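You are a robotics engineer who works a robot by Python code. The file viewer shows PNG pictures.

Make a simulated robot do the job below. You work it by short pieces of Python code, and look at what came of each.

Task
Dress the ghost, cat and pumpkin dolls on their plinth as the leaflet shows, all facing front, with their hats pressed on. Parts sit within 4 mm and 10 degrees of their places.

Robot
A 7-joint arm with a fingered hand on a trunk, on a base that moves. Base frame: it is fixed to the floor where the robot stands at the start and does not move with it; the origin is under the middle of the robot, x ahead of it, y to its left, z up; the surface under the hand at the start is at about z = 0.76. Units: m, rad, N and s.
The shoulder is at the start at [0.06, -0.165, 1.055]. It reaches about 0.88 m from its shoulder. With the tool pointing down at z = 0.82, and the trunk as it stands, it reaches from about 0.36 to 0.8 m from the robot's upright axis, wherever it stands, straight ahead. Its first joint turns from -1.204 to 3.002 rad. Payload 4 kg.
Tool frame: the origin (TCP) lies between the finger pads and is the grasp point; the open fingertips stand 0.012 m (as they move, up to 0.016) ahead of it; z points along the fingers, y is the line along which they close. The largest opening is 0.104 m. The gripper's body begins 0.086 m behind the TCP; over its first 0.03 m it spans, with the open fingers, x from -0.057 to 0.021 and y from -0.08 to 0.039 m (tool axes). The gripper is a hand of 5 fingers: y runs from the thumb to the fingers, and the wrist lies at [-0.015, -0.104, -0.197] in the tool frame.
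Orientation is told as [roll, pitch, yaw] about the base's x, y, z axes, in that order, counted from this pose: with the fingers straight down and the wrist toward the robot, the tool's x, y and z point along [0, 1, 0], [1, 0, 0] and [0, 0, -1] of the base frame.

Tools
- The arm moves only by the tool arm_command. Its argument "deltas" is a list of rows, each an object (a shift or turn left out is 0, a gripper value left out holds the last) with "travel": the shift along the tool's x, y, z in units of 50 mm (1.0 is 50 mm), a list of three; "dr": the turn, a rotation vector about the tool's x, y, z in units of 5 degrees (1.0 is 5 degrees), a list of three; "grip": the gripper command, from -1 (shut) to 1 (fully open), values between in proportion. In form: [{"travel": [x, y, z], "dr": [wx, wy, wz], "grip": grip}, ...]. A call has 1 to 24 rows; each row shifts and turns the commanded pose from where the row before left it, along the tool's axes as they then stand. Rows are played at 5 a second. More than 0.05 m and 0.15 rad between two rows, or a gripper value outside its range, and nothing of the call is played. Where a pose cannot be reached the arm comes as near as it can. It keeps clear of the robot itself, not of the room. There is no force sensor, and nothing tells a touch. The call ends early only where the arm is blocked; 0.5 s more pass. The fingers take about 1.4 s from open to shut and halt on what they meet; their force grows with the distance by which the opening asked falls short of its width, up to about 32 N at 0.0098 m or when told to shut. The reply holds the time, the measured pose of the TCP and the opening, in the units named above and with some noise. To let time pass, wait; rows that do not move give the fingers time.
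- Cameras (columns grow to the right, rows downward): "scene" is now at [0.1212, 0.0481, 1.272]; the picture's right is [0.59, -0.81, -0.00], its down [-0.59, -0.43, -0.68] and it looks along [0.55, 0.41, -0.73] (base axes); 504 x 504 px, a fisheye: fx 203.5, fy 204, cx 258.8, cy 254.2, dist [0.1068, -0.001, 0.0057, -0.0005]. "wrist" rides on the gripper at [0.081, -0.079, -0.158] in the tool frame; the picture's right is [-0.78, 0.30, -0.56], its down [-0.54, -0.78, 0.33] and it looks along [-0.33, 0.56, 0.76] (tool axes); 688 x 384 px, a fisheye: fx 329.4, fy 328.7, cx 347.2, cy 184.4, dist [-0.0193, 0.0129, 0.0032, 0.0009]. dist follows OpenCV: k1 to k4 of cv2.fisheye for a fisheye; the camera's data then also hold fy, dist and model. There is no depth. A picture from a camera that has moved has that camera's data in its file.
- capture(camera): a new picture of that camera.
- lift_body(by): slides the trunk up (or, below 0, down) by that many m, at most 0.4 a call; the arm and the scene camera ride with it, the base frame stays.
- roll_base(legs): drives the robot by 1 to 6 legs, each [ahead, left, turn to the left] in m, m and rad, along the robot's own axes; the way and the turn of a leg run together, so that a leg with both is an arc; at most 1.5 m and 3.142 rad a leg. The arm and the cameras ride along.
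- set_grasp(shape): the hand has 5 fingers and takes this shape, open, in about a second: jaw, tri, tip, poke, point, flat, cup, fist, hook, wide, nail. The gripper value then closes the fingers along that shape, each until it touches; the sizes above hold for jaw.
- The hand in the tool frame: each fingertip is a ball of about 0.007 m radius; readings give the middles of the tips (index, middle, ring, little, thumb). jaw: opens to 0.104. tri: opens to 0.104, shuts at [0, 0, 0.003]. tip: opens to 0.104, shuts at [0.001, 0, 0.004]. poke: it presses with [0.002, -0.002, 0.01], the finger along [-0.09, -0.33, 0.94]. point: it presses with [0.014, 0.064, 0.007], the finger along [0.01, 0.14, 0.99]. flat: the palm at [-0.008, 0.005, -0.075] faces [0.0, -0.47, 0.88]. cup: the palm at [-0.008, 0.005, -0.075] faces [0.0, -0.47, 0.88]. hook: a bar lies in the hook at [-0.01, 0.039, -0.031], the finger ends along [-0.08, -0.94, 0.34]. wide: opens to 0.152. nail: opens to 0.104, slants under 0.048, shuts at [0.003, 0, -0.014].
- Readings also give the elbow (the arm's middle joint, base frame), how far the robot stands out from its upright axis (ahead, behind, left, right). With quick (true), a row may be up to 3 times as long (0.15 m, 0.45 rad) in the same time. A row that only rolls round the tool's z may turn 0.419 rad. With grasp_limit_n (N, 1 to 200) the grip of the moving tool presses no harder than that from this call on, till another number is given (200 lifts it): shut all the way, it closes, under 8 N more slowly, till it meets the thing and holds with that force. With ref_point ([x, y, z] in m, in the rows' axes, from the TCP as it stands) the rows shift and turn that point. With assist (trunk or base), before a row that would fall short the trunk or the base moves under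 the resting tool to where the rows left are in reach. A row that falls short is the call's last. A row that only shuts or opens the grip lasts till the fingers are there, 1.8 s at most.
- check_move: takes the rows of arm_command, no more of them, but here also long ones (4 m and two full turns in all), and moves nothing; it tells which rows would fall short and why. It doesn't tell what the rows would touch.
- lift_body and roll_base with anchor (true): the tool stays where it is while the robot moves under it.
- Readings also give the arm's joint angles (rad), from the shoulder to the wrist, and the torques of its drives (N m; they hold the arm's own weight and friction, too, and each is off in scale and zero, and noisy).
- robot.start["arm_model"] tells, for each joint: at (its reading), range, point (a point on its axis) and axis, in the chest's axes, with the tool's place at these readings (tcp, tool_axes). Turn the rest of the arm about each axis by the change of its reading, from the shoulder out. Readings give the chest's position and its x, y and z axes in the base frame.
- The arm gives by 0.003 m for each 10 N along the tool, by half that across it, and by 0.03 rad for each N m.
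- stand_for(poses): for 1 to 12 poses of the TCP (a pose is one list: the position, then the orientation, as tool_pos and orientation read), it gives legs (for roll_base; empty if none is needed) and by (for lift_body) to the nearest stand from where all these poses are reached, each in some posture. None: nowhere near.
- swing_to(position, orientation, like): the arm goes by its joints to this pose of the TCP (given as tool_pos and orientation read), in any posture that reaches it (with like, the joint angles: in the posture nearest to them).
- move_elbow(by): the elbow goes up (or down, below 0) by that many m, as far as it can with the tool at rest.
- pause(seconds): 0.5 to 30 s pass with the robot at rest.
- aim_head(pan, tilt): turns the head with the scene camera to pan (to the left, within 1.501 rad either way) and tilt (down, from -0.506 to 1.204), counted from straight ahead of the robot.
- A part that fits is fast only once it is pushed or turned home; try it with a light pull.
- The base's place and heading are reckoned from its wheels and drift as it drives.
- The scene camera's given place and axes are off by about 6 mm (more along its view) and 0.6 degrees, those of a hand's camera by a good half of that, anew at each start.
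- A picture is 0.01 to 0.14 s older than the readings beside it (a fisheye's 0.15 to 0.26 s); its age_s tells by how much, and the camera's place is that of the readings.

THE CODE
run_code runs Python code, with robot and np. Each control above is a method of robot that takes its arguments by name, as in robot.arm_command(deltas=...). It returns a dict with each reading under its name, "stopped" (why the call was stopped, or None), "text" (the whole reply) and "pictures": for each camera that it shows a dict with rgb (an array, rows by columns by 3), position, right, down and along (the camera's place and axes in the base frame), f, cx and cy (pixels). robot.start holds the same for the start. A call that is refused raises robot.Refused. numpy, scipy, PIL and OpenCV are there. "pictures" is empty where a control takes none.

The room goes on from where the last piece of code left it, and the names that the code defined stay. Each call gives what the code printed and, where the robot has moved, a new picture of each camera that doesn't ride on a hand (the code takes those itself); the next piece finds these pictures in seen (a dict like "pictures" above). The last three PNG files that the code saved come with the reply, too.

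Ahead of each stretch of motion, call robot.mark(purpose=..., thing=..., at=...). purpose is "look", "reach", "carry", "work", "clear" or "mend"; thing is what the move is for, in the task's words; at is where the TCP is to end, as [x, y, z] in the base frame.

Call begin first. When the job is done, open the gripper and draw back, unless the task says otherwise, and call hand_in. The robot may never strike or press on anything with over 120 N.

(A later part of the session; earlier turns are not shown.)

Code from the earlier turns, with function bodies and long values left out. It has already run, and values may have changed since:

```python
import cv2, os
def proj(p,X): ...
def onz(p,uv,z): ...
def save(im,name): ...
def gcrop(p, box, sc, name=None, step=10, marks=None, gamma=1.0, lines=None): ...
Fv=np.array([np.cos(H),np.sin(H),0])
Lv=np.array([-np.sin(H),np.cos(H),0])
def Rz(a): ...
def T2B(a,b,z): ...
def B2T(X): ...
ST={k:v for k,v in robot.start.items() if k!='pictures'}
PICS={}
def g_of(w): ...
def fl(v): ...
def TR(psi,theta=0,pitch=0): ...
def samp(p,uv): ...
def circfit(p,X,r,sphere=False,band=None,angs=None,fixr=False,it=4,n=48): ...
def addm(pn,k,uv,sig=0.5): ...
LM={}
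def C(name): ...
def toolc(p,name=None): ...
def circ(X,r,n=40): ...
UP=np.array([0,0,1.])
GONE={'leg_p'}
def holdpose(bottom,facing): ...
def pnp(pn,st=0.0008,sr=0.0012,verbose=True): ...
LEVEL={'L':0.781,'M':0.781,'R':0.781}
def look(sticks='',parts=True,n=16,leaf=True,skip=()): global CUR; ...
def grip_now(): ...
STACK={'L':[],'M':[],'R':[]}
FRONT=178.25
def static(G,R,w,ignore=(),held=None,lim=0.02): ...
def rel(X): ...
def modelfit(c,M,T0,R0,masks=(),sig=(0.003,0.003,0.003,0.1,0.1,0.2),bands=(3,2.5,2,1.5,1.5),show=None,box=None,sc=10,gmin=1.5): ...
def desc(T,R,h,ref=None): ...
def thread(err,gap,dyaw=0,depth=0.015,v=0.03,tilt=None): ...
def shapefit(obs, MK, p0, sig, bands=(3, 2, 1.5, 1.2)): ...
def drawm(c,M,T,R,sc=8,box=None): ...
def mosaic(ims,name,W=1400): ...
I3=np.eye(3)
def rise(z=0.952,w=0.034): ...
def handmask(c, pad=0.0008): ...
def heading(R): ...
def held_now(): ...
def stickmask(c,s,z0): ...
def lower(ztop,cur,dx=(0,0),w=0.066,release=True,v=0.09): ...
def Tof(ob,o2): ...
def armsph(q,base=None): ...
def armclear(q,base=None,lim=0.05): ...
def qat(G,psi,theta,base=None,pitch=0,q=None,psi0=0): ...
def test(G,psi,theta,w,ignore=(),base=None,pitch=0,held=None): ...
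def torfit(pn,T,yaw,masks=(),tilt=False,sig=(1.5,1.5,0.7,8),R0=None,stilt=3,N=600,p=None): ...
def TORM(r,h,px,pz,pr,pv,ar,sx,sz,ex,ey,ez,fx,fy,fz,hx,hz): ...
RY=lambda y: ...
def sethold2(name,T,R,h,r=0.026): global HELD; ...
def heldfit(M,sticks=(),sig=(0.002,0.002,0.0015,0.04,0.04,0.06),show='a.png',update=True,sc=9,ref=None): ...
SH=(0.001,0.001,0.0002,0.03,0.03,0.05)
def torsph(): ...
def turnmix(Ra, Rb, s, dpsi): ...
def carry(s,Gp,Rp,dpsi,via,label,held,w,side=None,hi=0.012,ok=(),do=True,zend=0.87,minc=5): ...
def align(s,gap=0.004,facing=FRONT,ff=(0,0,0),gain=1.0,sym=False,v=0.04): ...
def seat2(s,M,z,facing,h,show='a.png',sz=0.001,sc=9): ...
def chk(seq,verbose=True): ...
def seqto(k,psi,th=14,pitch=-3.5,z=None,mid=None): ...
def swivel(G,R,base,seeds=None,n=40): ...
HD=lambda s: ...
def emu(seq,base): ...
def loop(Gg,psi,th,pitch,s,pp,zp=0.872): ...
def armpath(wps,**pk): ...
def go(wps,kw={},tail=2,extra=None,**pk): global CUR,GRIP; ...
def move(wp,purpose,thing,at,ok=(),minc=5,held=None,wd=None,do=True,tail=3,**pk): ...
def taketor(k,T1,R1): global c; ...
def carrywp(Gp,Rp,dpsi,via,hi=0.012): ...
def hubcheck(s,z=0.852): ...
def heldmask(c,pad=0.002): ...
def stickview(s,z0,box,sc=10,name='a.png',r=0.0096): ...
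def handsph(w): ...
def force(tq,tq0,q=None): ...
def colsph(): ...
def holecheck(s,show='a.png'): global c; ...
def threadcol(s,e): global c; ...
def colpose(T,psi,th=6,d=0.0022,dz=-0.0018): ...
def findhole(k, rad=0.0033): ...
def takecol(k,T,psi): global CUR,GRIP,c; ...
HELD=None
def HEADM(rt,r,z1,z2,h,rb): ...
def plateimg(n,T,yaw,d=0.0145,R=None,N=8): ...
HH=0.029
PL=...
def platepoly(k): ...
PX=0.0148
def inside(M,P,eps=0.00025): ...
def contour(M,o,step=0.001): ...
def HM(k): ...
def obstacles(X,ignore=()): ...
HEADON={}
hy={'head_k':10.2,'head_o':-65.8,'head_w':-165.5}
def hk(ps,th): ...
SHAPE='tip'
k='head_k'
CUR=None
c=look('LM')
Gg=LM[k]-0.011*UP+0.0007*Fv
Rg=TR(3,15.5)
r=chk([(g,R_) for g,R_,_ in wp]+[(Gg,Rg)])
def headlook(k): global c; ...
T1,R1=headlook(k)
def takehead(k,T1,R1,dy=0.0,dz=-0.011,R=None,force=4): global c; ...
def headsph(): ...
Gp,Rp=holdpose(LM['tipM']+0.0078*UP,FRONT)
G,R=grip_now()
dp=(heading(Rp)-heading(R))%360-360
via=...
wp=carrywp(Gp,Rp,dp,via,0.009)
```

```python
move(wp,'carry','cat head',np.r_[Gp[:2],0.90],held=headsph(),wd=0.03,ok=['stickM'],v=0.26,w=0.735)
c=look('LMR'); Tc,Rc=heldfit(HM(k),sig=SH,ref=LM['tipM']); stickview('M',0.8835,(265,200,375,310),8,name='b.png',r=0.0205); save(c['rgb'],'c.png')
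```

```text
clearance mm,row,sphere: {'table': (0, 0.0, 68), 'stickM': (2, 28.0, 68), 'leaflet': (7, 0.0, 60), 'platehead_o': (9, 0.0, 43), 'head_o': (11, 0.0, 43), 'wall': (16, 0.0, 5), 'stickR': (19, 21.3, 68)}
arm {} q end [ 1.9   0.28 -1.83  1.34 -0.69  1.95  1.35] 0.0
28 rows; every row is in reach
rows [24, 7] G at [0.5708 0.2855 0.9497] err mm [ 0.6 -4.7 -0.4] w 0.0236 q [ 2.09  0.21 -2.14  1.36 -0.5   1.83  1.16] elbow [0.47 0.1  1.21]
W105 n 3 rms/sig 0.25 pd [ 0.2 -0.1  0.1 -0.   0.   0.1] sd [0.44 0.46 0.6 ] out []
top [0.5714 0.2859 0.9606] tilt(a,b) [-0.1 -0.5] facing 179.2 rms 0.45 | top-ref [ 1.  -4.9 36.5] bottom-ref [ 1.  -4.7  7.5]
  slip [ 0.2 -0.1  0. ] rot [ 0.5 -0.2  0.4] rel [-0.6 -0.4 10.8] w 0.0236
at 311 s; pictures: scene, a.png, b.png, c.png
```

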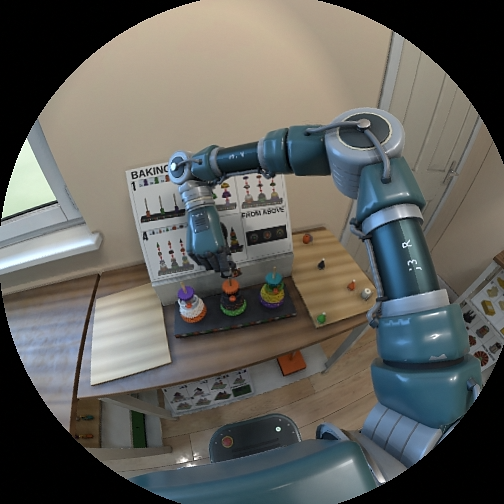

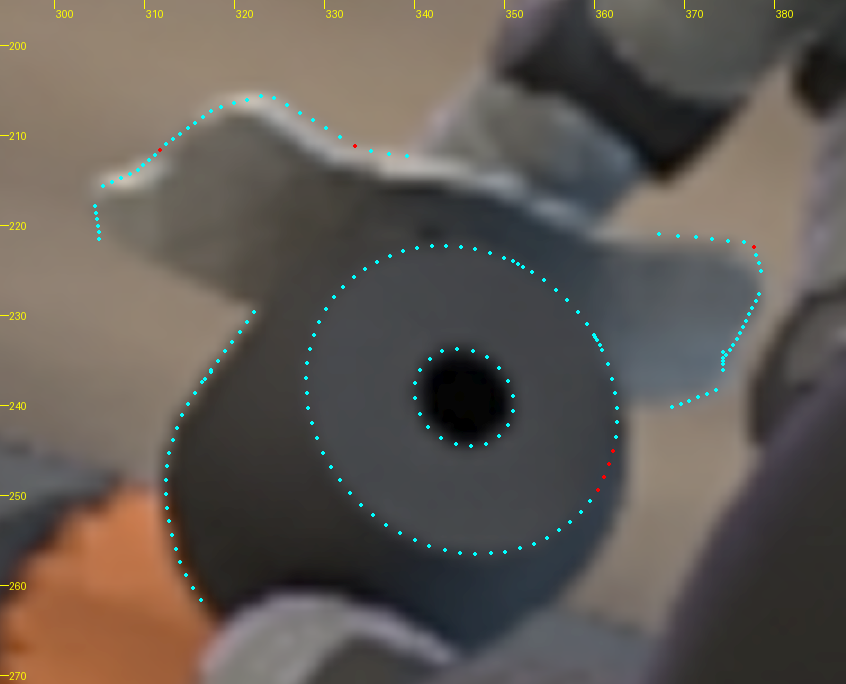

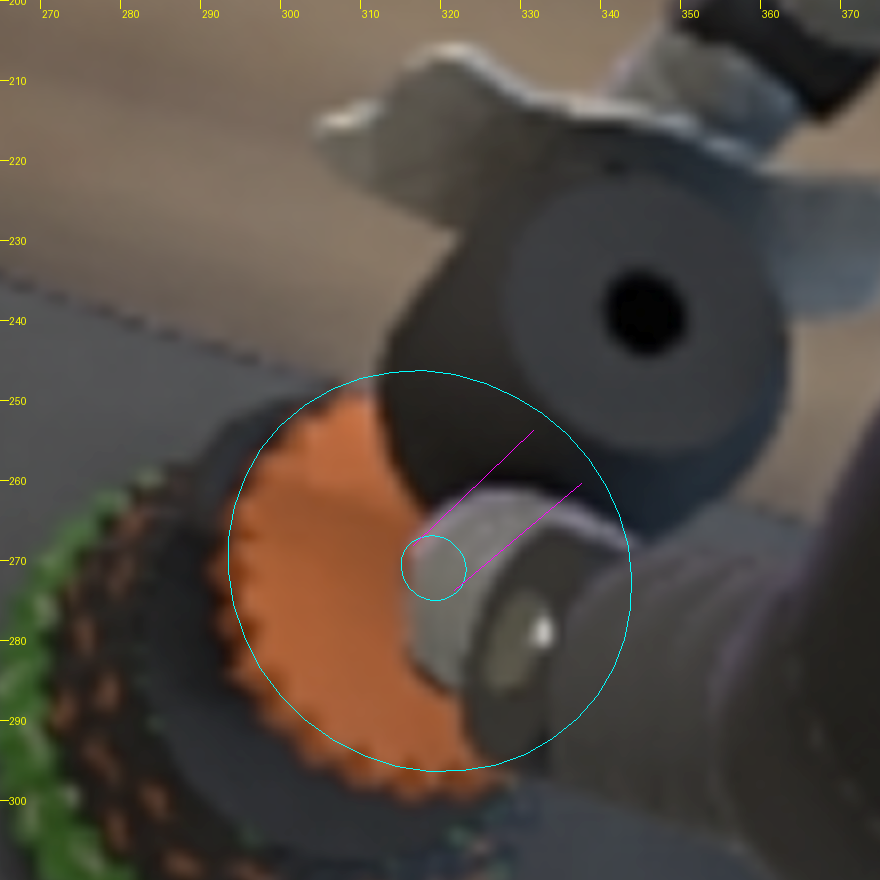

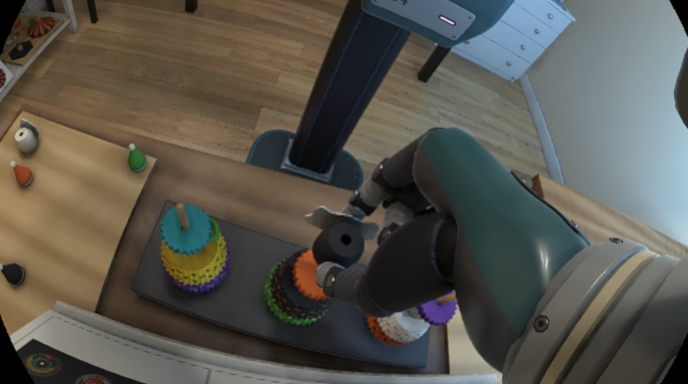

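```python
_contour2=contour; _inside2=inside
def gearr(th,m):
    n=m[5]; ph=np.abs((th*n/(2*np.pi)+0.5)%1-0.5)*2; return m[4]+(m[3]-m[4])*ph
def inside(M,P,eps=0.00025):
    o=_inside2([m for m in M if m[0]!='gear'],P,eps)
    for m in M:
        if m[0]=='gear': o|=(P[...,2]>m[1]+eps)&(P[...,2]<m[2]-eps)&(np.hypot(P[...,0],P[...,1])<gearr(np.arctan2(P[...,1],P[...,0]),m)-eps)
    return o
def contour(M,o,step=0.001):
    G_=[m for m in M if m[0]=='gear']
    if not G_: return _contour2(M,o,step)
    m=G_[0]; P=[];T=[]; n=m[5]; a=np.arange(2*n+1)*np.pi/n; r=np.where(np.arange(2*n+1)%2,m[3],m[4]); Q=np.c_[r*np.cos(a),r*np.sin(a)]
    for A,B in zip(Q[:-1],Q[1:]):
        d=(B-A)/np.linalg.norm(B-A)
        for t in (0.3,0.5,0.7):
            for z in (m[1],m[2]): P.append(np.r_[A+t*(B-A),z]); T.append(np.r_[d,0])
    P=np.array(P);T=np.array(T); d=o-P; d/=np.linalg.norm(d,axis=1)[:,None]
    vis=~inside(M,P[:,None]+np.arange(0.0005,0.03,0.0005)[None,:,None]*d[:,None],0.0001).any(1)
    return P[vis],T[vis]
def polar(n,T,rs=np.linspace(0.016,0.024,33),na=720):
    th=np.arange(na)*2*np.pi/na; X=T+np.stack([rs[:,None]*np.cos(th),rs[:,None]*np.sin(th),0*rs[:,None]*th],-1); return samp(C(n),proj(C(n),X))
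I=polar('W70',LM['col_o']); F=np.abs(np.fft.rfft(I[14:20].mean(0),axis=0)).sum(1); print(np.argsort(-F[10:60])[:3]+10); NT=int(np.argmax(F[10:60])+10)
def gearphase(n,T):
    I=polar(n,T)[12:22].mean(0); ref=polar(n,T)[0:4].mean((0,1)); d=np.linalg.norm(I-ref,axis=1); f=np.fft.rfft(d)[NT]; return (np.pi-np.angle(f))/NT
GEAR=lambda ri,ro:[('gear',-0.008,0,ri,ro,NT)]
ph=gearphase('W70',LM['col_o']); Tc_,Rc_=modelfit(C('W70'),GEAR(0.019,0.021),LM['col_o'],Rz(ph),[],sig=(0.001,0.001,0.0001,1e-4,1e-4,0.05),bands=(1.5,1.2,1.2)); desc(Tc_,Rc_,0.008,LM['col_o'])
gp=shapefit([(C('W70'),Tc_,Rc_)],GEAR,np.array([0.019,0.021]),np.array([1e-3,1e-3]),bands=(1.2,1.0)); print(gp)
mosaic([drawm(C('W70'),GEAR(*gp),Tc_,Rc_,sc=9)],'a.png')
```

```text
[24 23 25]
top [0.604  0.0418 0.7767] tilt(a,b) [-0.  0.] facing 351.5 rms 0.42 | top-ref [ 0.1 -0.1 -0.1] bottom-ref [ 0.1 -0.1 -8.1]
[0.0185 0.0208]
at 311 s; pictures: a.png
```

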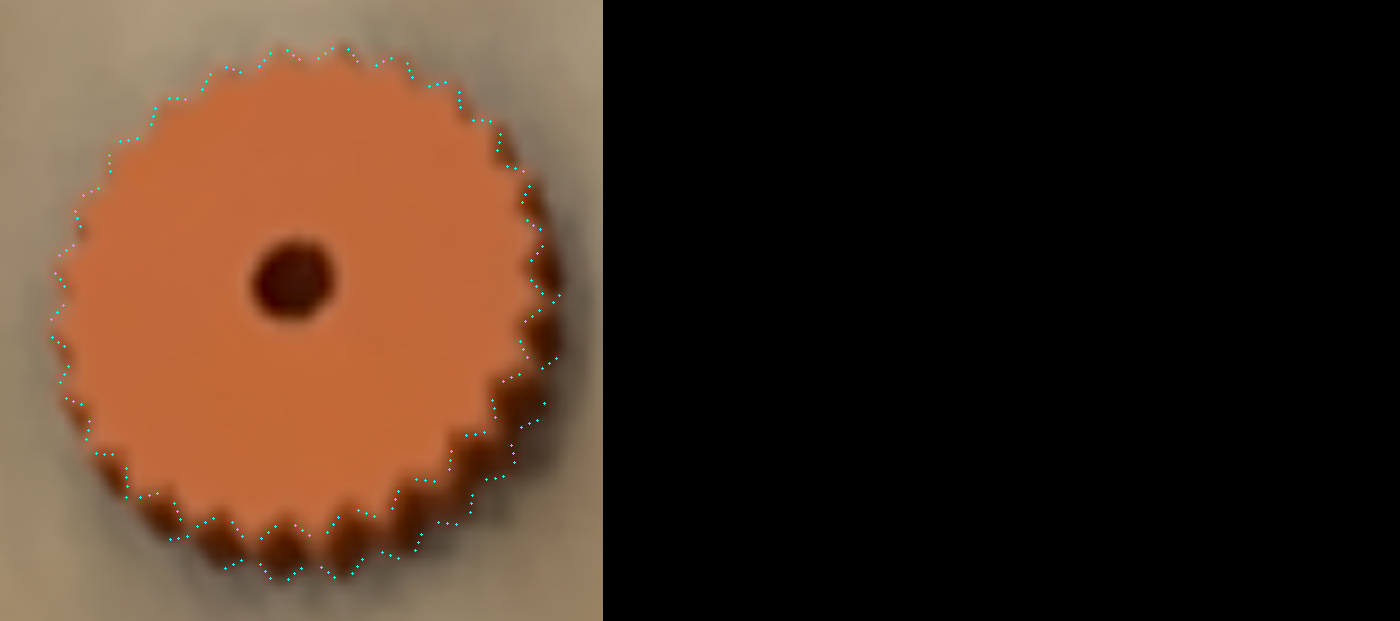

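```python
MG=GEAR(0.0186,0.0208)
def gscore(c,M,T,R,masks,offs):
    P,Tn=contour(M,R.T@(c['position']-T)); X=T+P@R.T; uv=proj(c,X); tg=proj(c,X+1e-4*Tn@R.T)-uv; tg/=np.linalg.norm(tg,axis=1)[:,None]+1e-12; nv=np.c_[-tg[:,1],tg[:,0]]
    ok=np.array([all(cv2.pointPolygonTest(np.array(m,np.float32),(float(u),float(v)),True)<-2.5 for m in masks) and 4<u<684 and 4<v<380 for u,v in uv]); uv,nv=uv[ok],nv[ok]
    if len(uv)<25: return np.zeros(len(offs))
    A=uv[None]+offs[:,None]; return np.sqrt(np.linalg.norm(samp(c,A+0.7*nv)-samp(c,A-0.7*nv),axis=-1)).mean(1)
OFFS=np.array([(x,y) for x in np.arange(-4,4.1,0.5) for y in np.arange(-4,4.1,0.5)])
def collarfit(pn,s,ph=None,z=0.8838,masks=None,sz=0.0001):
    c=C(pn); T=LM.get('cl'+s,np.r_[LM['tip'+s][:2],z]); ms=handmask(c,0.0012)+[stickmask(c,s,z)]+(masks or [])
    phs=np.arange(10)*2*np.pi/NT/10 if ph is None else [ph]; sc=np.array([gscore(c,MG,T,Rz(p_),ms,OFFS) for p_ in phs])
    if sc.max()==0: return None
    i,j=np.unravel_index(sc.argmax(),sc.shape); T0=onz(c,proj(c,T)+OFFS[j],T[2])
    Tc,Rc=modelfit(c,MG,T0,Rz(phs[i]),ms,sig=(0.002,0.002,sz,1e-4,1e-4,0.03 if ph is None else 0.003),bands=(1.3,1.2,1.1)); collarfit.im=drawm(c,MG,Tc,Rc,sc=6)
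    return Tc,np.arctan2(Rc[1,0],Rc[0,0])%(2*np.pi/NT),modelfit.rms
CLP={}; ims=[]
for s,ns in [('M',['W99','W100','W101','W102']),('L',['W102','W95']),('R',['W101','W102'])]:
    L=[]
    for n in ns:
        sh=SHAPE; SHAPE='nail' if n!='W102' else 'tip'; r=collarfit(n,s); SHAPE=sh
        if r is None: continue
        print(s,n,np.round(B2T(r[0]-LM['tip'+s])*1e3,1),round(np.degrees(r[1]),1),round(r[2],2)); L.append(r); ims.append(collarfit.im)
    CLP[s]=L
mosaic(ims,'a.png')
```

```text
M W99 [  0.9   0.2 -40.2] 5.5 0.43
M W100 [  0.9   0.3 -40.1] 5.9 0.48
M W101 [  1.2   0.5 -40.2] 6.1 0.39
M W102 [  0.8   0.1 -40.2] 5.6 0.4
L W102 [  0.5   0.8 -40.2] 3.9 0.39
L W95 [  0.9   0.  -40.2] 4.1 0.42
R W101 [  0.4  -0.  -40.2] 6.3 0.37
R W102 [  0.6  -0.  -40.2] 6.7 0.4
at 311 s; pictures: a.png
```

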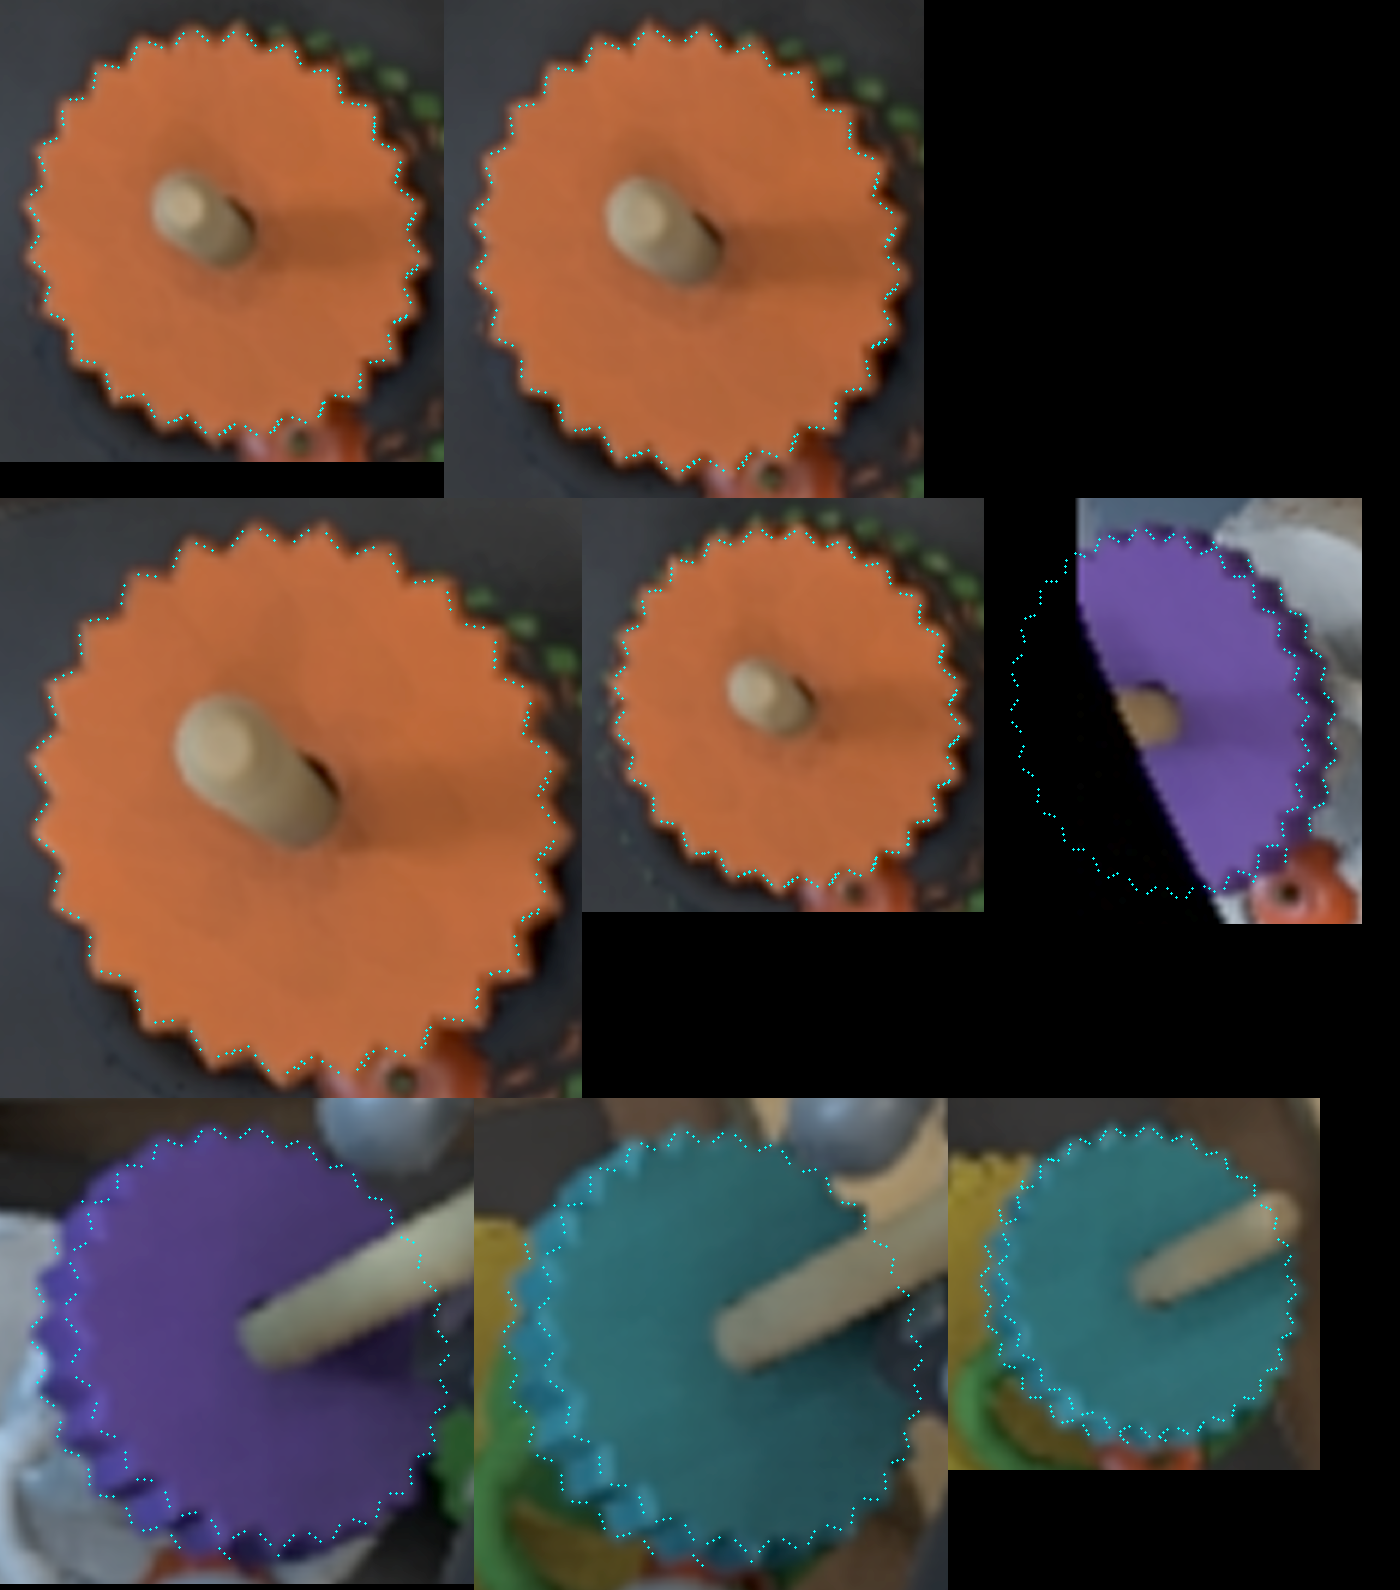

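```python
def TIPM(r,rt,hc): return [('cyl',0,0,-0.025,-hc,r,r,'t'),('cyl',0,0,-hc,0,r,rt,'t')]
ims=[]; ob=[]
for s,n in [('M','W99'),('M','W100'),('M','W101'),('M','W102'),('R','W102'),('R','W101'),('L','W95'),('L','W89'),('L','W87'),('M','W89')]:
    c_=C(n); T0=np.r_[LM['tip'+s][:2],0.926]; Tc_,Rc_=modelfit(c_,TIPM(0.003,0.0017,0.003),T0,I3,[],sig=(0.001,0.001,0.0003,1e-4,1e-4,1e-4),bands=(2,1.5,1.2)); print(s,n,np.round(B2T(Tc_-T0)*1e3,2),round(modelfit.rms,2)); ims.append(drawm(c_,TIPM(0.003,0.0017,0.003),Tc_,Rc_,sc=8)); ob.append((c_,Tc_,Rc_))
mosaic(ims,'a.png')
for s in 'LMR':
    LM['cl'+s]=np.mean([r[0] for r in CLP[s]],0); CLP['ph'+s]=np.mean([r[1] for r in CLP[s]])
def addcollars(pn,ss='LMR',show='b.png'):
    ims=[]
    for s in ss:
        ms=heldmask(C(pn),0.002)+plateMasks(pn)
        r=collarfit(pn,s,CLP['ph'+s],masks=ms)
        if r is None or r[2]>0.6: print(s,'no collar',r and r[2]); continue
        print(s,'collar off',np.round(B2T(r[0]-LM['cl'+s])*1e3,1),round(r[2],2),end=' | '); addm(pn,'cl'+s,proj(C(pn),r[0]),0.2); ims.append(collarfit.im)
    pnp(pn,st=0.0012)
    if show and ims: mosaic(ims,show)
    return C(pn)
def plateMasks(pn):
    c=C(pn); out=[]
    L=[(np.r_[LM['tip'+s][:2],0.9128],RY(FRONT),k) for s,k in HEADON.items()]
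    for T,R,k in L: out.append(cv2.convexHull(np.vstack([proj(c,circ(T-z*UP,0.015,20)) for z in (0,0.029)]).astype(np.float32))[:,0])
    if HELD is not None and HELD['name'] in PL: t,Rt=toolc(PICS[pn],pn); L.append((t+Rt@HELD['top'],Rt@HELD['R'],HELD['name']))
    for T,R,k in L: Q=platepoly(k); out.append(cv2.convexHull(proj(c,T+np.c_[np.full(len(Q),PX),Q]@R.T).astype(np.float32))[:,0])
    return out
c=addcollars(CUR); Tc,Rc=heldfit(HM(k),sig=SH,ref=LM['tipM'],show=None)
```

```text
M W99 [0.15 0.37 0.01] 0.26
M W100 [0.14 0.41 0.03] 0.25
M W101 [0.1  0.41 0.05] 0.28
M W102 [0.16 0.35 0.01] 0.15
R W102 [ 0.27  0.48 -0.  ] 0.26
R W101 [ 0.07  0.95 -0.11] 0.28
L W95 [-0.16  0.2   0.01] 0.38
L W89 [ 0.03  0.17 -0.07] 0.26
L W87 [-0.06  0.13 -0.05] 0.19
M W89 [ 0.06  0.67 -0.05] 0.37
L no collar None
M collar off [0.5 0.1 0. ] 0.41 | R collar off [-0.2  0.2  0. ] 0.3 | W105 n 5 rms/sig 0.92 pd [-0.  -0.3  0.1  0.3  0.1  0.7] sd [0.34 0.29 0.43] out []
top [0.5711 0.2857 0.9606] tilt(a,b) [-0.1 -0.5] facing 179.2 rms 0.45 | top-ref [ 0.7 -5.1 36.5] bottom-ref [ 0.8 -4.8  7.5]
  slip [ 0. -0.  0.] rot [ 0. -0.  0.] rel [-0.6 -0.4 10.8] w 0.0236
at 311 s; pictures: a.png, b.png
```

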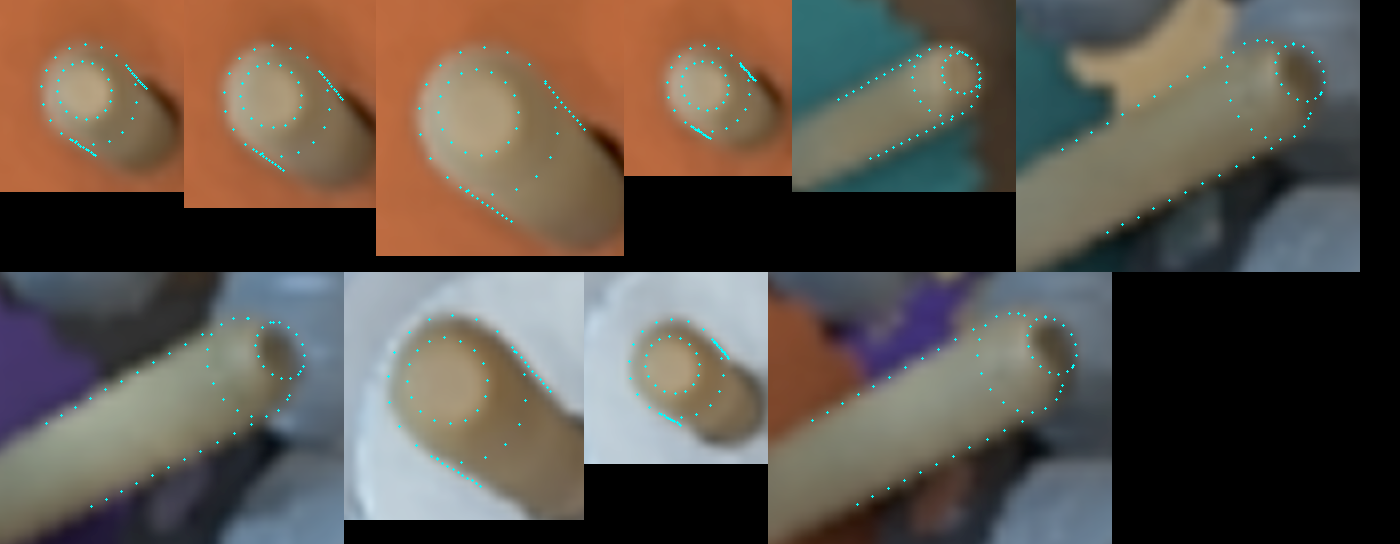

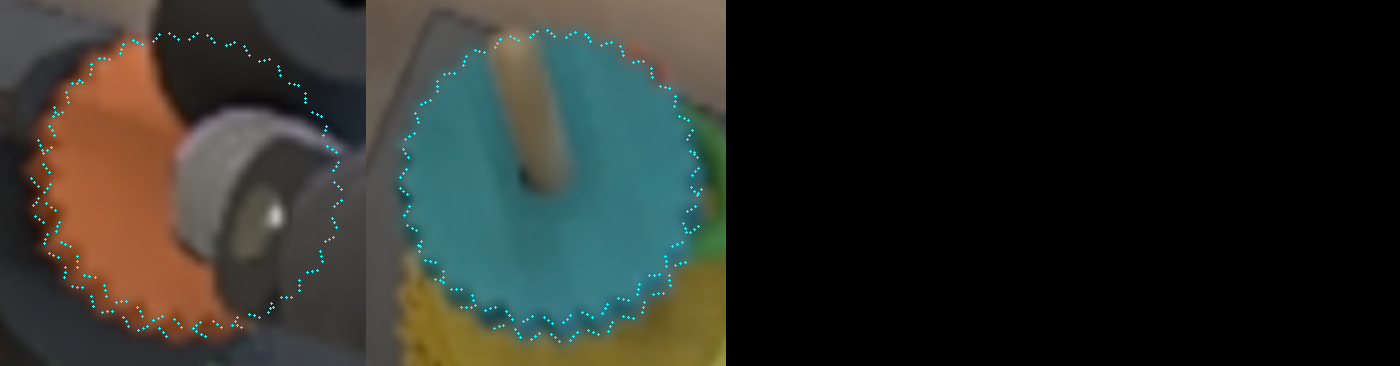

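```python
for s,d in {'L':(-0.05,0.15),'M':(0.13,0.4),'R':(0.2,0.55)}.items(): LM['tip'+s]=LM['tip'+s]+(d[0]*Fv+d[1]*Lv)*1e-3
align('M',0.0052,ff=(0.0002,0,0),gain=0.9)
def look2(ss='LMR'):
    global c
    c=look(''); c=addcollars(CUR,ss); return c
look2(); Tc,Rc=heldfit(HM(k),sig=SH,ref=LM['tipM']); r=collarfit(CUR,'M',CLP['phM'],masks=heldmask(c)+plateMasks(CUR)); print(np.round(B2T(r[0]-LM['clM'])*1e3,1))
```

```text
rows [5] G at [0.5703 0.2926 0.946 ] err mm [-0.   2.5 -1.7] w 0.0236 q [ 2.09  0.2  -2.14  1.35 -0.49  1.82  1.18] elbow [0.48 0.11 1.21]
W106 n 2 rms/sig 0.77 pd [ 0.3 -1.2  0.7 -1.4 -0.2  0. ] sd [0.5  0.6  0.64] out []
L no collar None
M collar off [-0.4  0.5  0. ] 0.41 | R collar off [-0.7  0.7  0. ] 0.31 | W106 n 4 rms/sig 1.00 pd [ 0.8 -1.8  0.6 -0.8  0.1 -0.5] sd [0.34 0.3  0.43] out []
top [0.5711 0.2911 0.9574] tilt(a,b) [-0.3 -0.4] facing 177.8 rms 0.44 | top-ref [ 0.5 -0.2 33.3] bottom-ref [0.7 0.  4.3]
  slip [ 0. -0. -0.] rot [ 0.  -0.1 -0.2] rel [-0.6 -0.4 10.8] w 0.0236
[0. 0. 0.]
at 312 s; pictures: scene, b.png, a.png
```

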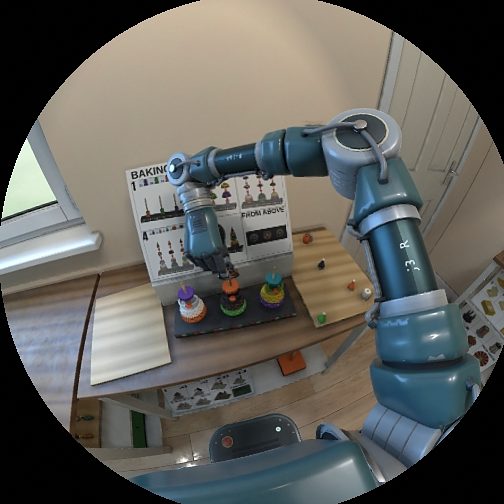

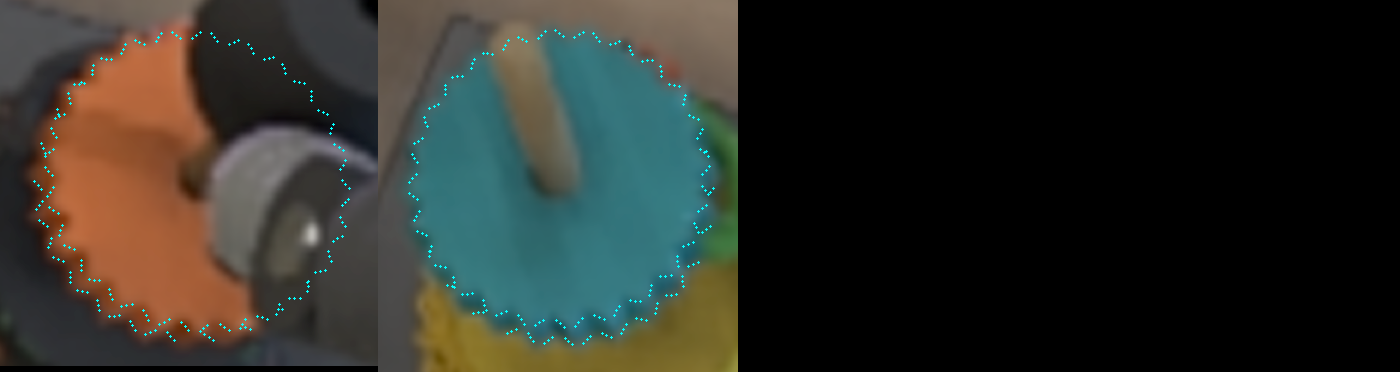

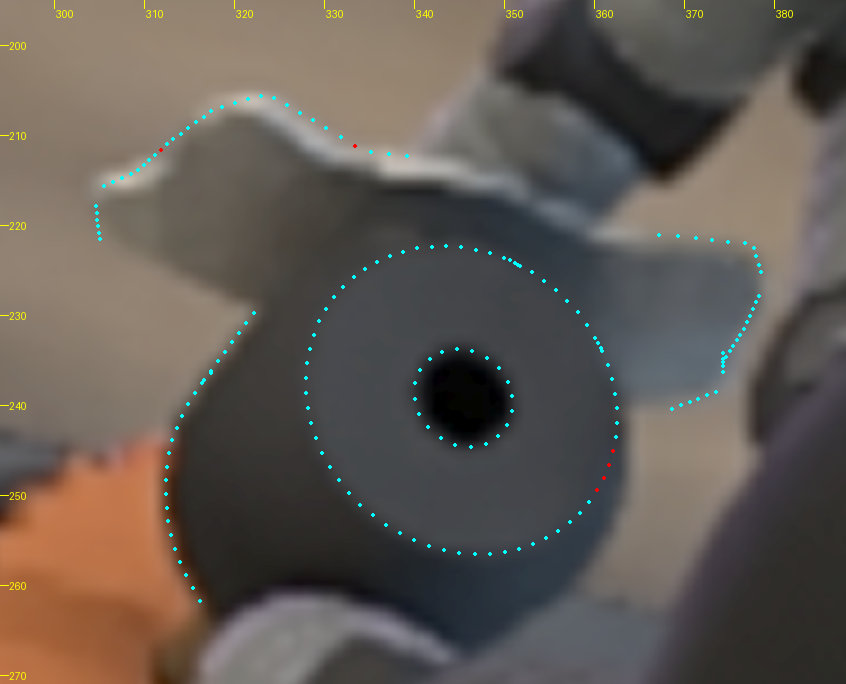

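```python
def threadhead(s,err,gap,dyaw=0,tilt=None):
    global c
    thread(err,gap,dyaw=dyaw,depth=0.014,v=0.025,tilt=tilt); prev=c; look2(); T0=held_now(); print('hand-side',np.round(B2T(T0-LM['tip'+s])*1e3,1))
    Tc,Rc=heldfit(HM(HELD['name']),[],sig=(0.002,0.002,0.001,0.05,0.05,0.06),ref=LM['tip'+s],update=False)
    mosaic([gcrop(x,(285,190,390,300),6.6,gamma=0.7) for x in (prev,c)],'b.png'); return T0,Tc,Rc
T0,Tc,Rc=threadhead('M',(0.0007,0.0002),0.0043)
```

```text
rows [7] G at [0.5695 0.2922 0.9291] err mm [-0.4  1.9  0.8] w 0.0233 q [ 2.06  0.2  -2.14  1.37 -0.51  1.78  1.18] elbow [0.49 0.11 1.2 ]
W107 n 1 rms/sig 0.83 pd [ 0.4 -1.1  0.6 -1.  -0.1  0.5] sd [0.52 0.62 0.7 ] out []
L no collar None
M collar off [-0.4  0.2  0. ] 0.41 | R collar off [-0.8  0.4  0. ] 0.35 | W107 n 3 rms/sig 1.26 pd [ 1.  -1.3  0.9 -0.6  0.1  0.1] sd [0.33 0.3  0.45] out []
hand-side [ 0.1 -0.1 16.7]
top [0.5711 0.291  0.9412] tilt(a,b) [-0.4 -0.7] facing 178.0 rms 0.45 | top-ref [ 0.5 -0.2 17.1] bottom-ref [  0.7   0.1 -11.9]
  slip [ 0.4 -0.2  0.4] rot [ 0.3 -0.   0.1] rel [-0.6 -0.8 11.2] w 0.0233
at 314 s; pictures: scene, a.png, b.png
```

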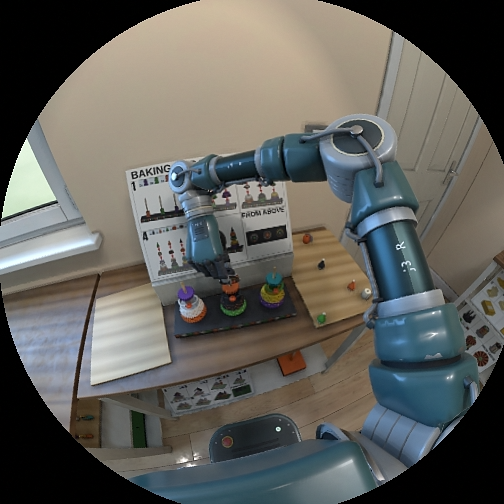

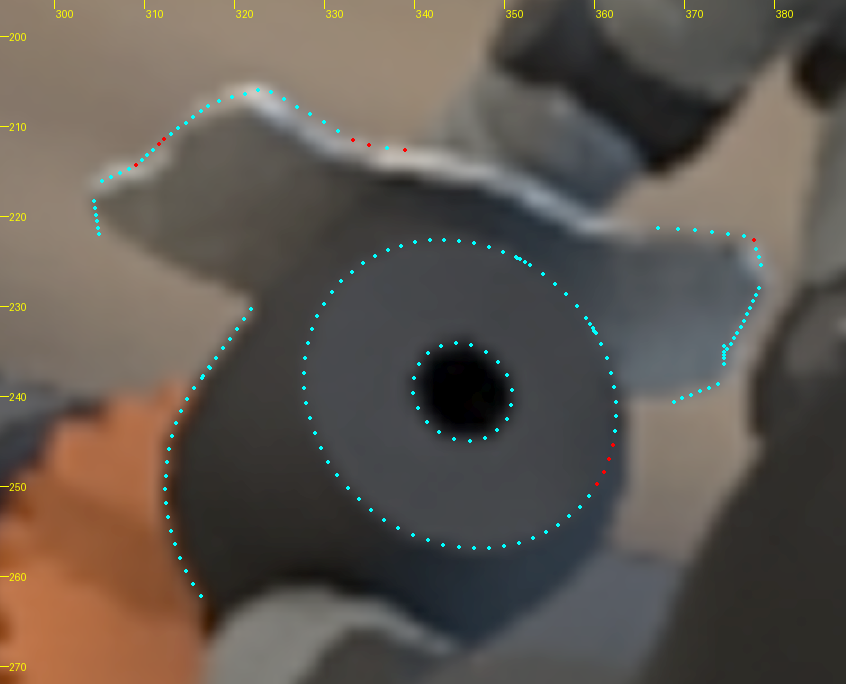

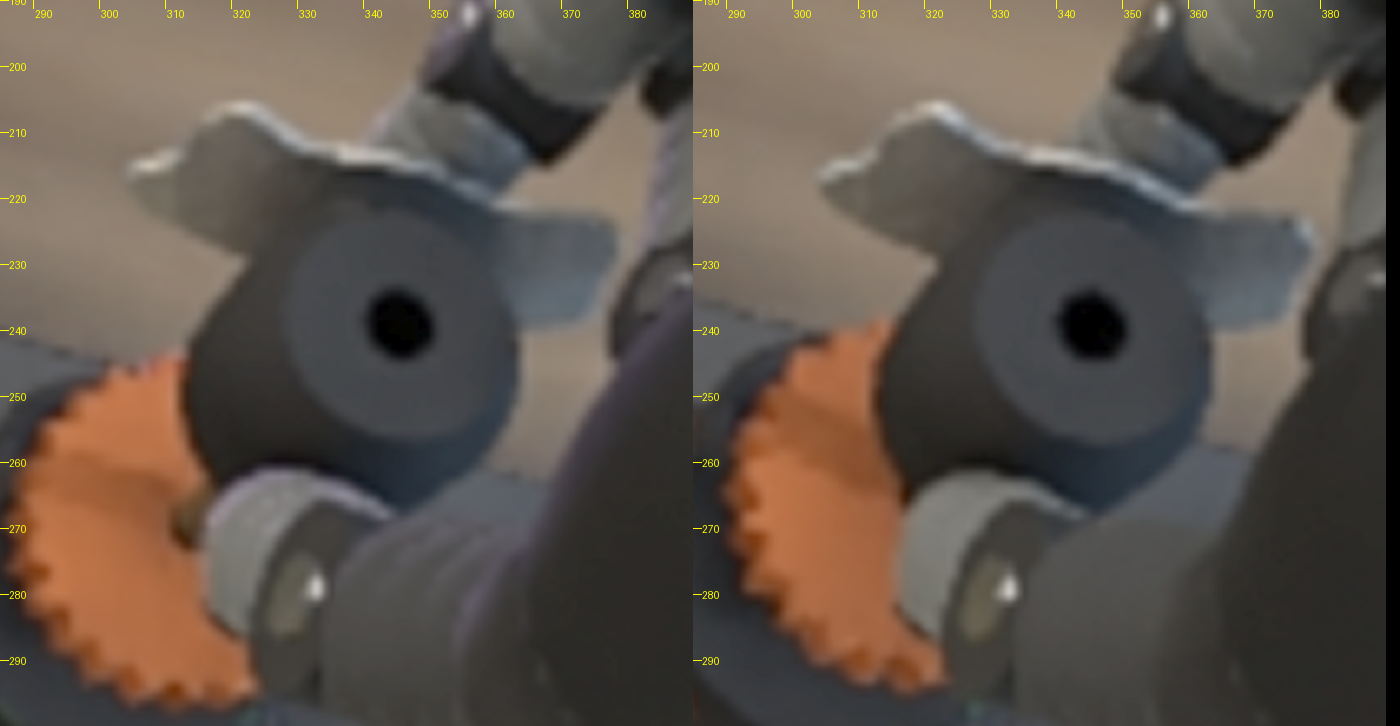

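```python
lower(0.9133,T0[2],(0,0),w=0.041,v=0.06); HELD=None; HEADON['M']='head_k'
look2(); Tc,Rc=seat2('M',HM(k),0.9128,FRONT,HH); LEVEL['M']=0.913; STACK['M']=STACK['M']+[(0.0142,0.9128)]
k='head_w'; Rg=TR(hy[k]-90,4); Gg=LM[k]-0.011*UP; G,R=grip_now()
wp=[rise(0.95,0.041),(T2B(0.565,0.24,0.958),TR(-193,14),None),(T2B(0.55,0.10,0.955),TR(-215,9),g_of(0.042)),(T2B(0.52,-0.04,0.91),TR(-240,5),None),(Gg+0.075*UP,TR(-253,4),None),(Gg+0.05*UP,Rg,None),(Gg+0.028*UP,Rg,None)]
move(wp,'reach','ghost head',Gg,do=False,v=0.24,blend=0.02); chk([(g,R_) for g,R_,_ in wp]+[(Gg,Rg)]);
```

```text
clearance mm,row,sphere: {'stickM': (7, 5.0, 27)}
5 rows; every row is in reach
rows [8] G at [0.5713 0.2921 0.9026] err mm [1.1 1.5 0.1] w 0.0402 q [ 1.99  0.22 -2.11  1.38 -0.58  1.76  1.2 ] elbow [0.49 0.1  1.18]
W108 n 1 rms/sig 0.73 pd [-0.4 -1.   0.9 -1.1  0.5  0.1] sd [0.51 0.61 0.68] out []
L no collar None
M collar off [0.4 0.3 0. ] 0.36 | R collar off [0.1 0.6 0. ] 0.37 | W108 n 3 rms/sig 0.53 pd [-0.4 -1.6  1.3 -0.1  0.4  0.4] sd [0.28 0.26 0.34] out []
top [0.57   0.2923 0.9121] tilt(a,b) [-0.7  0.9] facing 178.4 rms 0.49 | top-ref [-0.6  1.1 -0.7] bottom-ref [ -0.3   0.6 -29.7]
clearance mm,row,sphere: {'dollplateM': (4, 0.0, 0), 'dollM7': (6, 0.0, 0), 'stickM': (7, 0.0, 27), 'head_w': (11, 15.0, 0), 'platehead_w': (12, 15.0, 0), 'dollM6': (14, 0.0, 10)}
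arm {'leaflet': (43, 20)} q end [ 1.17  1.43 -1.24  1.4  -1.01  1.75  1.33] 0.0
15 rows; every row is in reach
every row is in reach
at 317 s; pictures: scene, b.png, a.png
```

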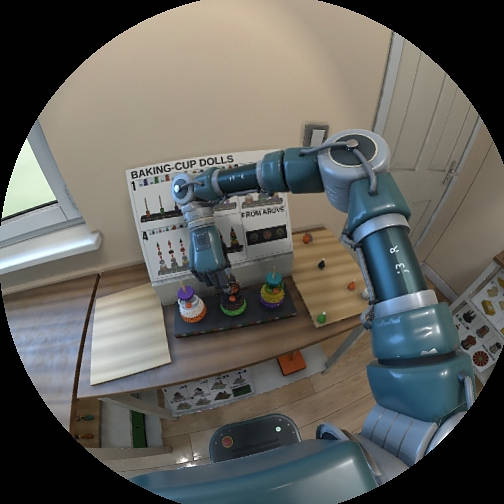

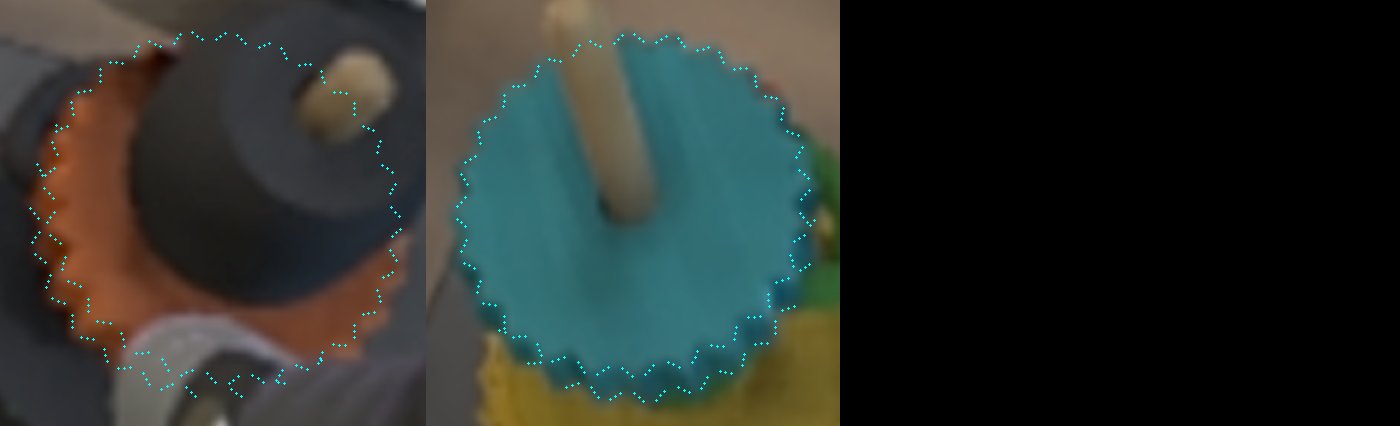

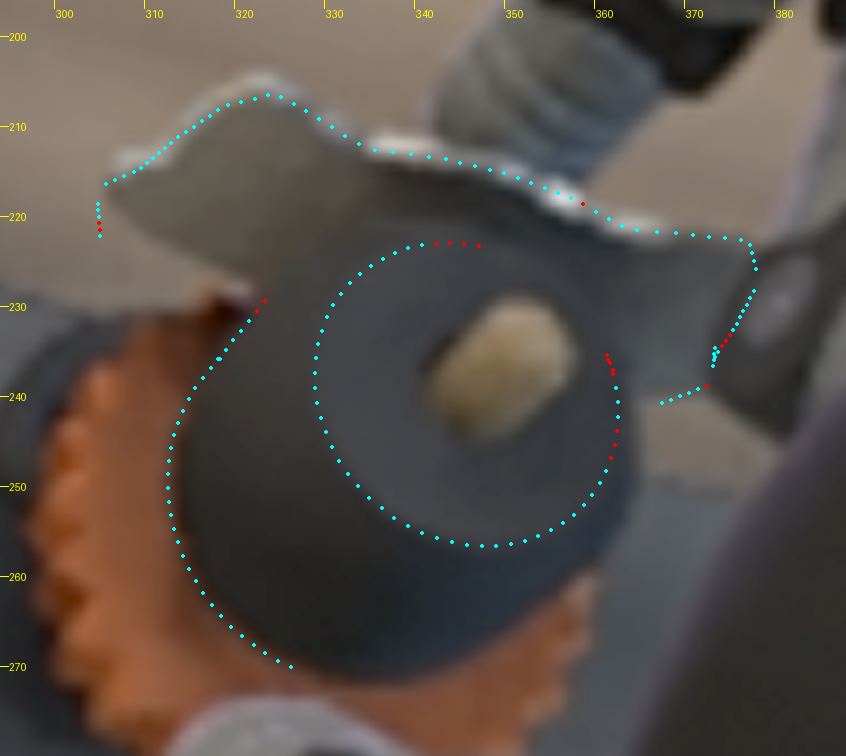

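```python
robot.mark(purpose='clear',thing='cat head',at=fl(wp[0][0]))
move(wp,'reach','ghost head',Gg,ok=[k,'plate'+k,'dollplateM','dollM'],v=0.24,blend=0.02)
T1,R1=headlook(k)
```

```text
clearance mm,row,sphere: {'dollplateM': (4, 0.0, 0), 'dollM7': (6, 0.0, 0), 'stickM': (7, 0.0, 27), 'head_w': (11, 15.0, 0), 'platehead_w': (12, 15.0, 0), 'dollM6': (14, 0.0, 10)}
arm {'leaflet': (43, 20)} q end [ 1.17  1.43 -1.24  1.4  -1.01  1.75  1.33] 0.0
15 rows; every row is in reach
rows [18] G at [ 0.503  -0.1144  0.8134] err mm [-4.6  0.3 -1.2] w 0.0406 q [ 2.    1.42 -2.18  1.43 -0.89  1.65  1.29] elbow [ 0.24 -0.17  1.07]
W109 n 43 rms/sig 0.38 pd [ 0.8  0.6  0.5  0.5 -1.  -1.3] sd [0.33 0.31 0.32] out []
W109 n 44 rms/sig 0.38 pd [ 0.9  0.6  0.5  0.5 -1.  -1. ] sd [0.23 0.19 0.32] out []
top [ 0.5075 -0.1146  0.7978] tilt(a,b) [-0. -0.] facing 193.5 rms 0.41 | top-ref [-0.1  0.1  0.1] bottom-ref [ -0.1   0.1 -28.9]
[ -2.9  -1.4 -16.2]
at 321 s; pictures: scene, a.png, b.png
```

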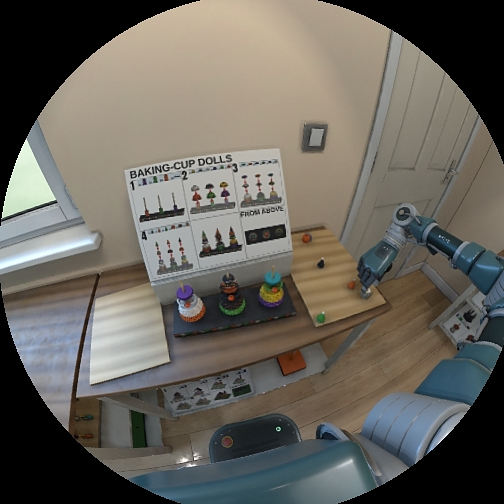

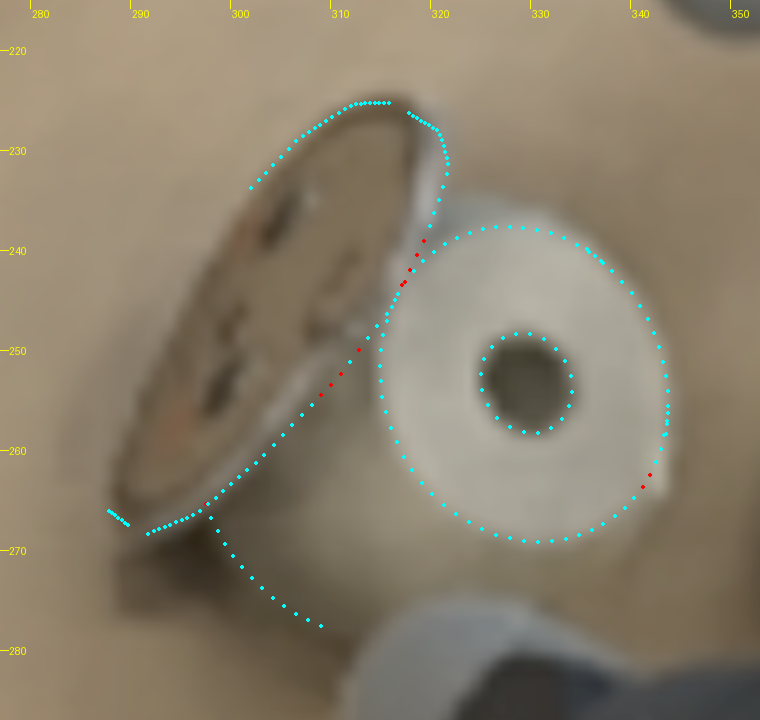

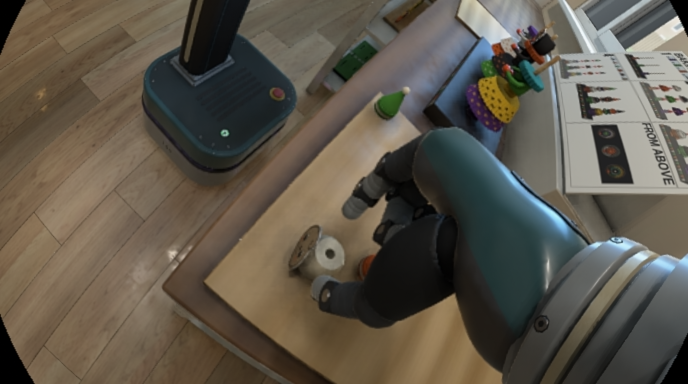

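```python
takehead(k,T1,R1,dz=-0.0112)
Gp,Rp=holdpose(LM['tipL']+0.0078*UP,FRONT); G,R=grip_now(); dp=(heading(Rp)-heading(R)+180)%360-180; print(B2T(Gp),heading(Rp),dp,Rp.T@UP)
via=[(G+0.06*UP,0.02),(T2B(0.52,-0.03,0.91),0.25),(T2B(0.55,0.09,0.965),0.5),(T2B(0.565,0.29,0.968),0.85),(Gp+0.014*UP-0.035*Lv,0.975)]
wp=carrywp(Gp,Rp,dp,via,0.009); move(wp,'carry','ghost head',np.r_[Gp[:2],0.90],held=headsph(),wd=0.03,do=False,v=0.25,acc=0.4); chk([(g,R_) for g,R_,_ in wp]+[(Gp-0.05*UP,Rp)]);
```

```text
{'hat_o': (5, 0.0, 34), 'platehead_w': (11, 0.0, 0)}
rows [6] G at [ 0.508  -0.1141  0.7868] err mm [0.5 0.5 0.3] w 0.0222 q [ 1.93  1.4  -2.19  1.4  -0.87  1.58  1.24] elbow [ 0.25 -0.17  1.07]
W110 n 38 rms/sig 0.35 pd [ 0.3 -0.2 -0.3 -1.4  0.3 -0.8] sd [0.34 0.35 0.32] out []
moved [ 0.1 -1.1  0. ] rel [ 0.9 -0.9 11.4] 0.0222 [-0.0008, 0.0176, 0.0042] [-0.0004, -0.0211, 0.0028]
top [ 0.5068 -0.1163  0.7987] tilt(a,b) [-3.6  0.2] facing 194.0 rms 0.45 | top-ref [-0.7 -1.6  1. ] bottom-ref [  1.1  -1.7 -28. ]
[ 1.7 -1.2 12.3]
[0.5747 0.4024 0.9485] 88.68990366412585 -15.754247408976909 [ 0.13    0.0171 -0.9914]
clearance mm,row,sphere: {'table': (1, 0.0, 68), 'stickL': (2, 17.0, 68), 'hat_o': (5, 0.0, 34)}
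arm {} q end [ 1.96  0.5  -1.81  1.7  -0.81  0.94  2.62] 0.0
17 rows; every row is in reach
every row is in reach
at 323 s; pictures: scene, a.png
```

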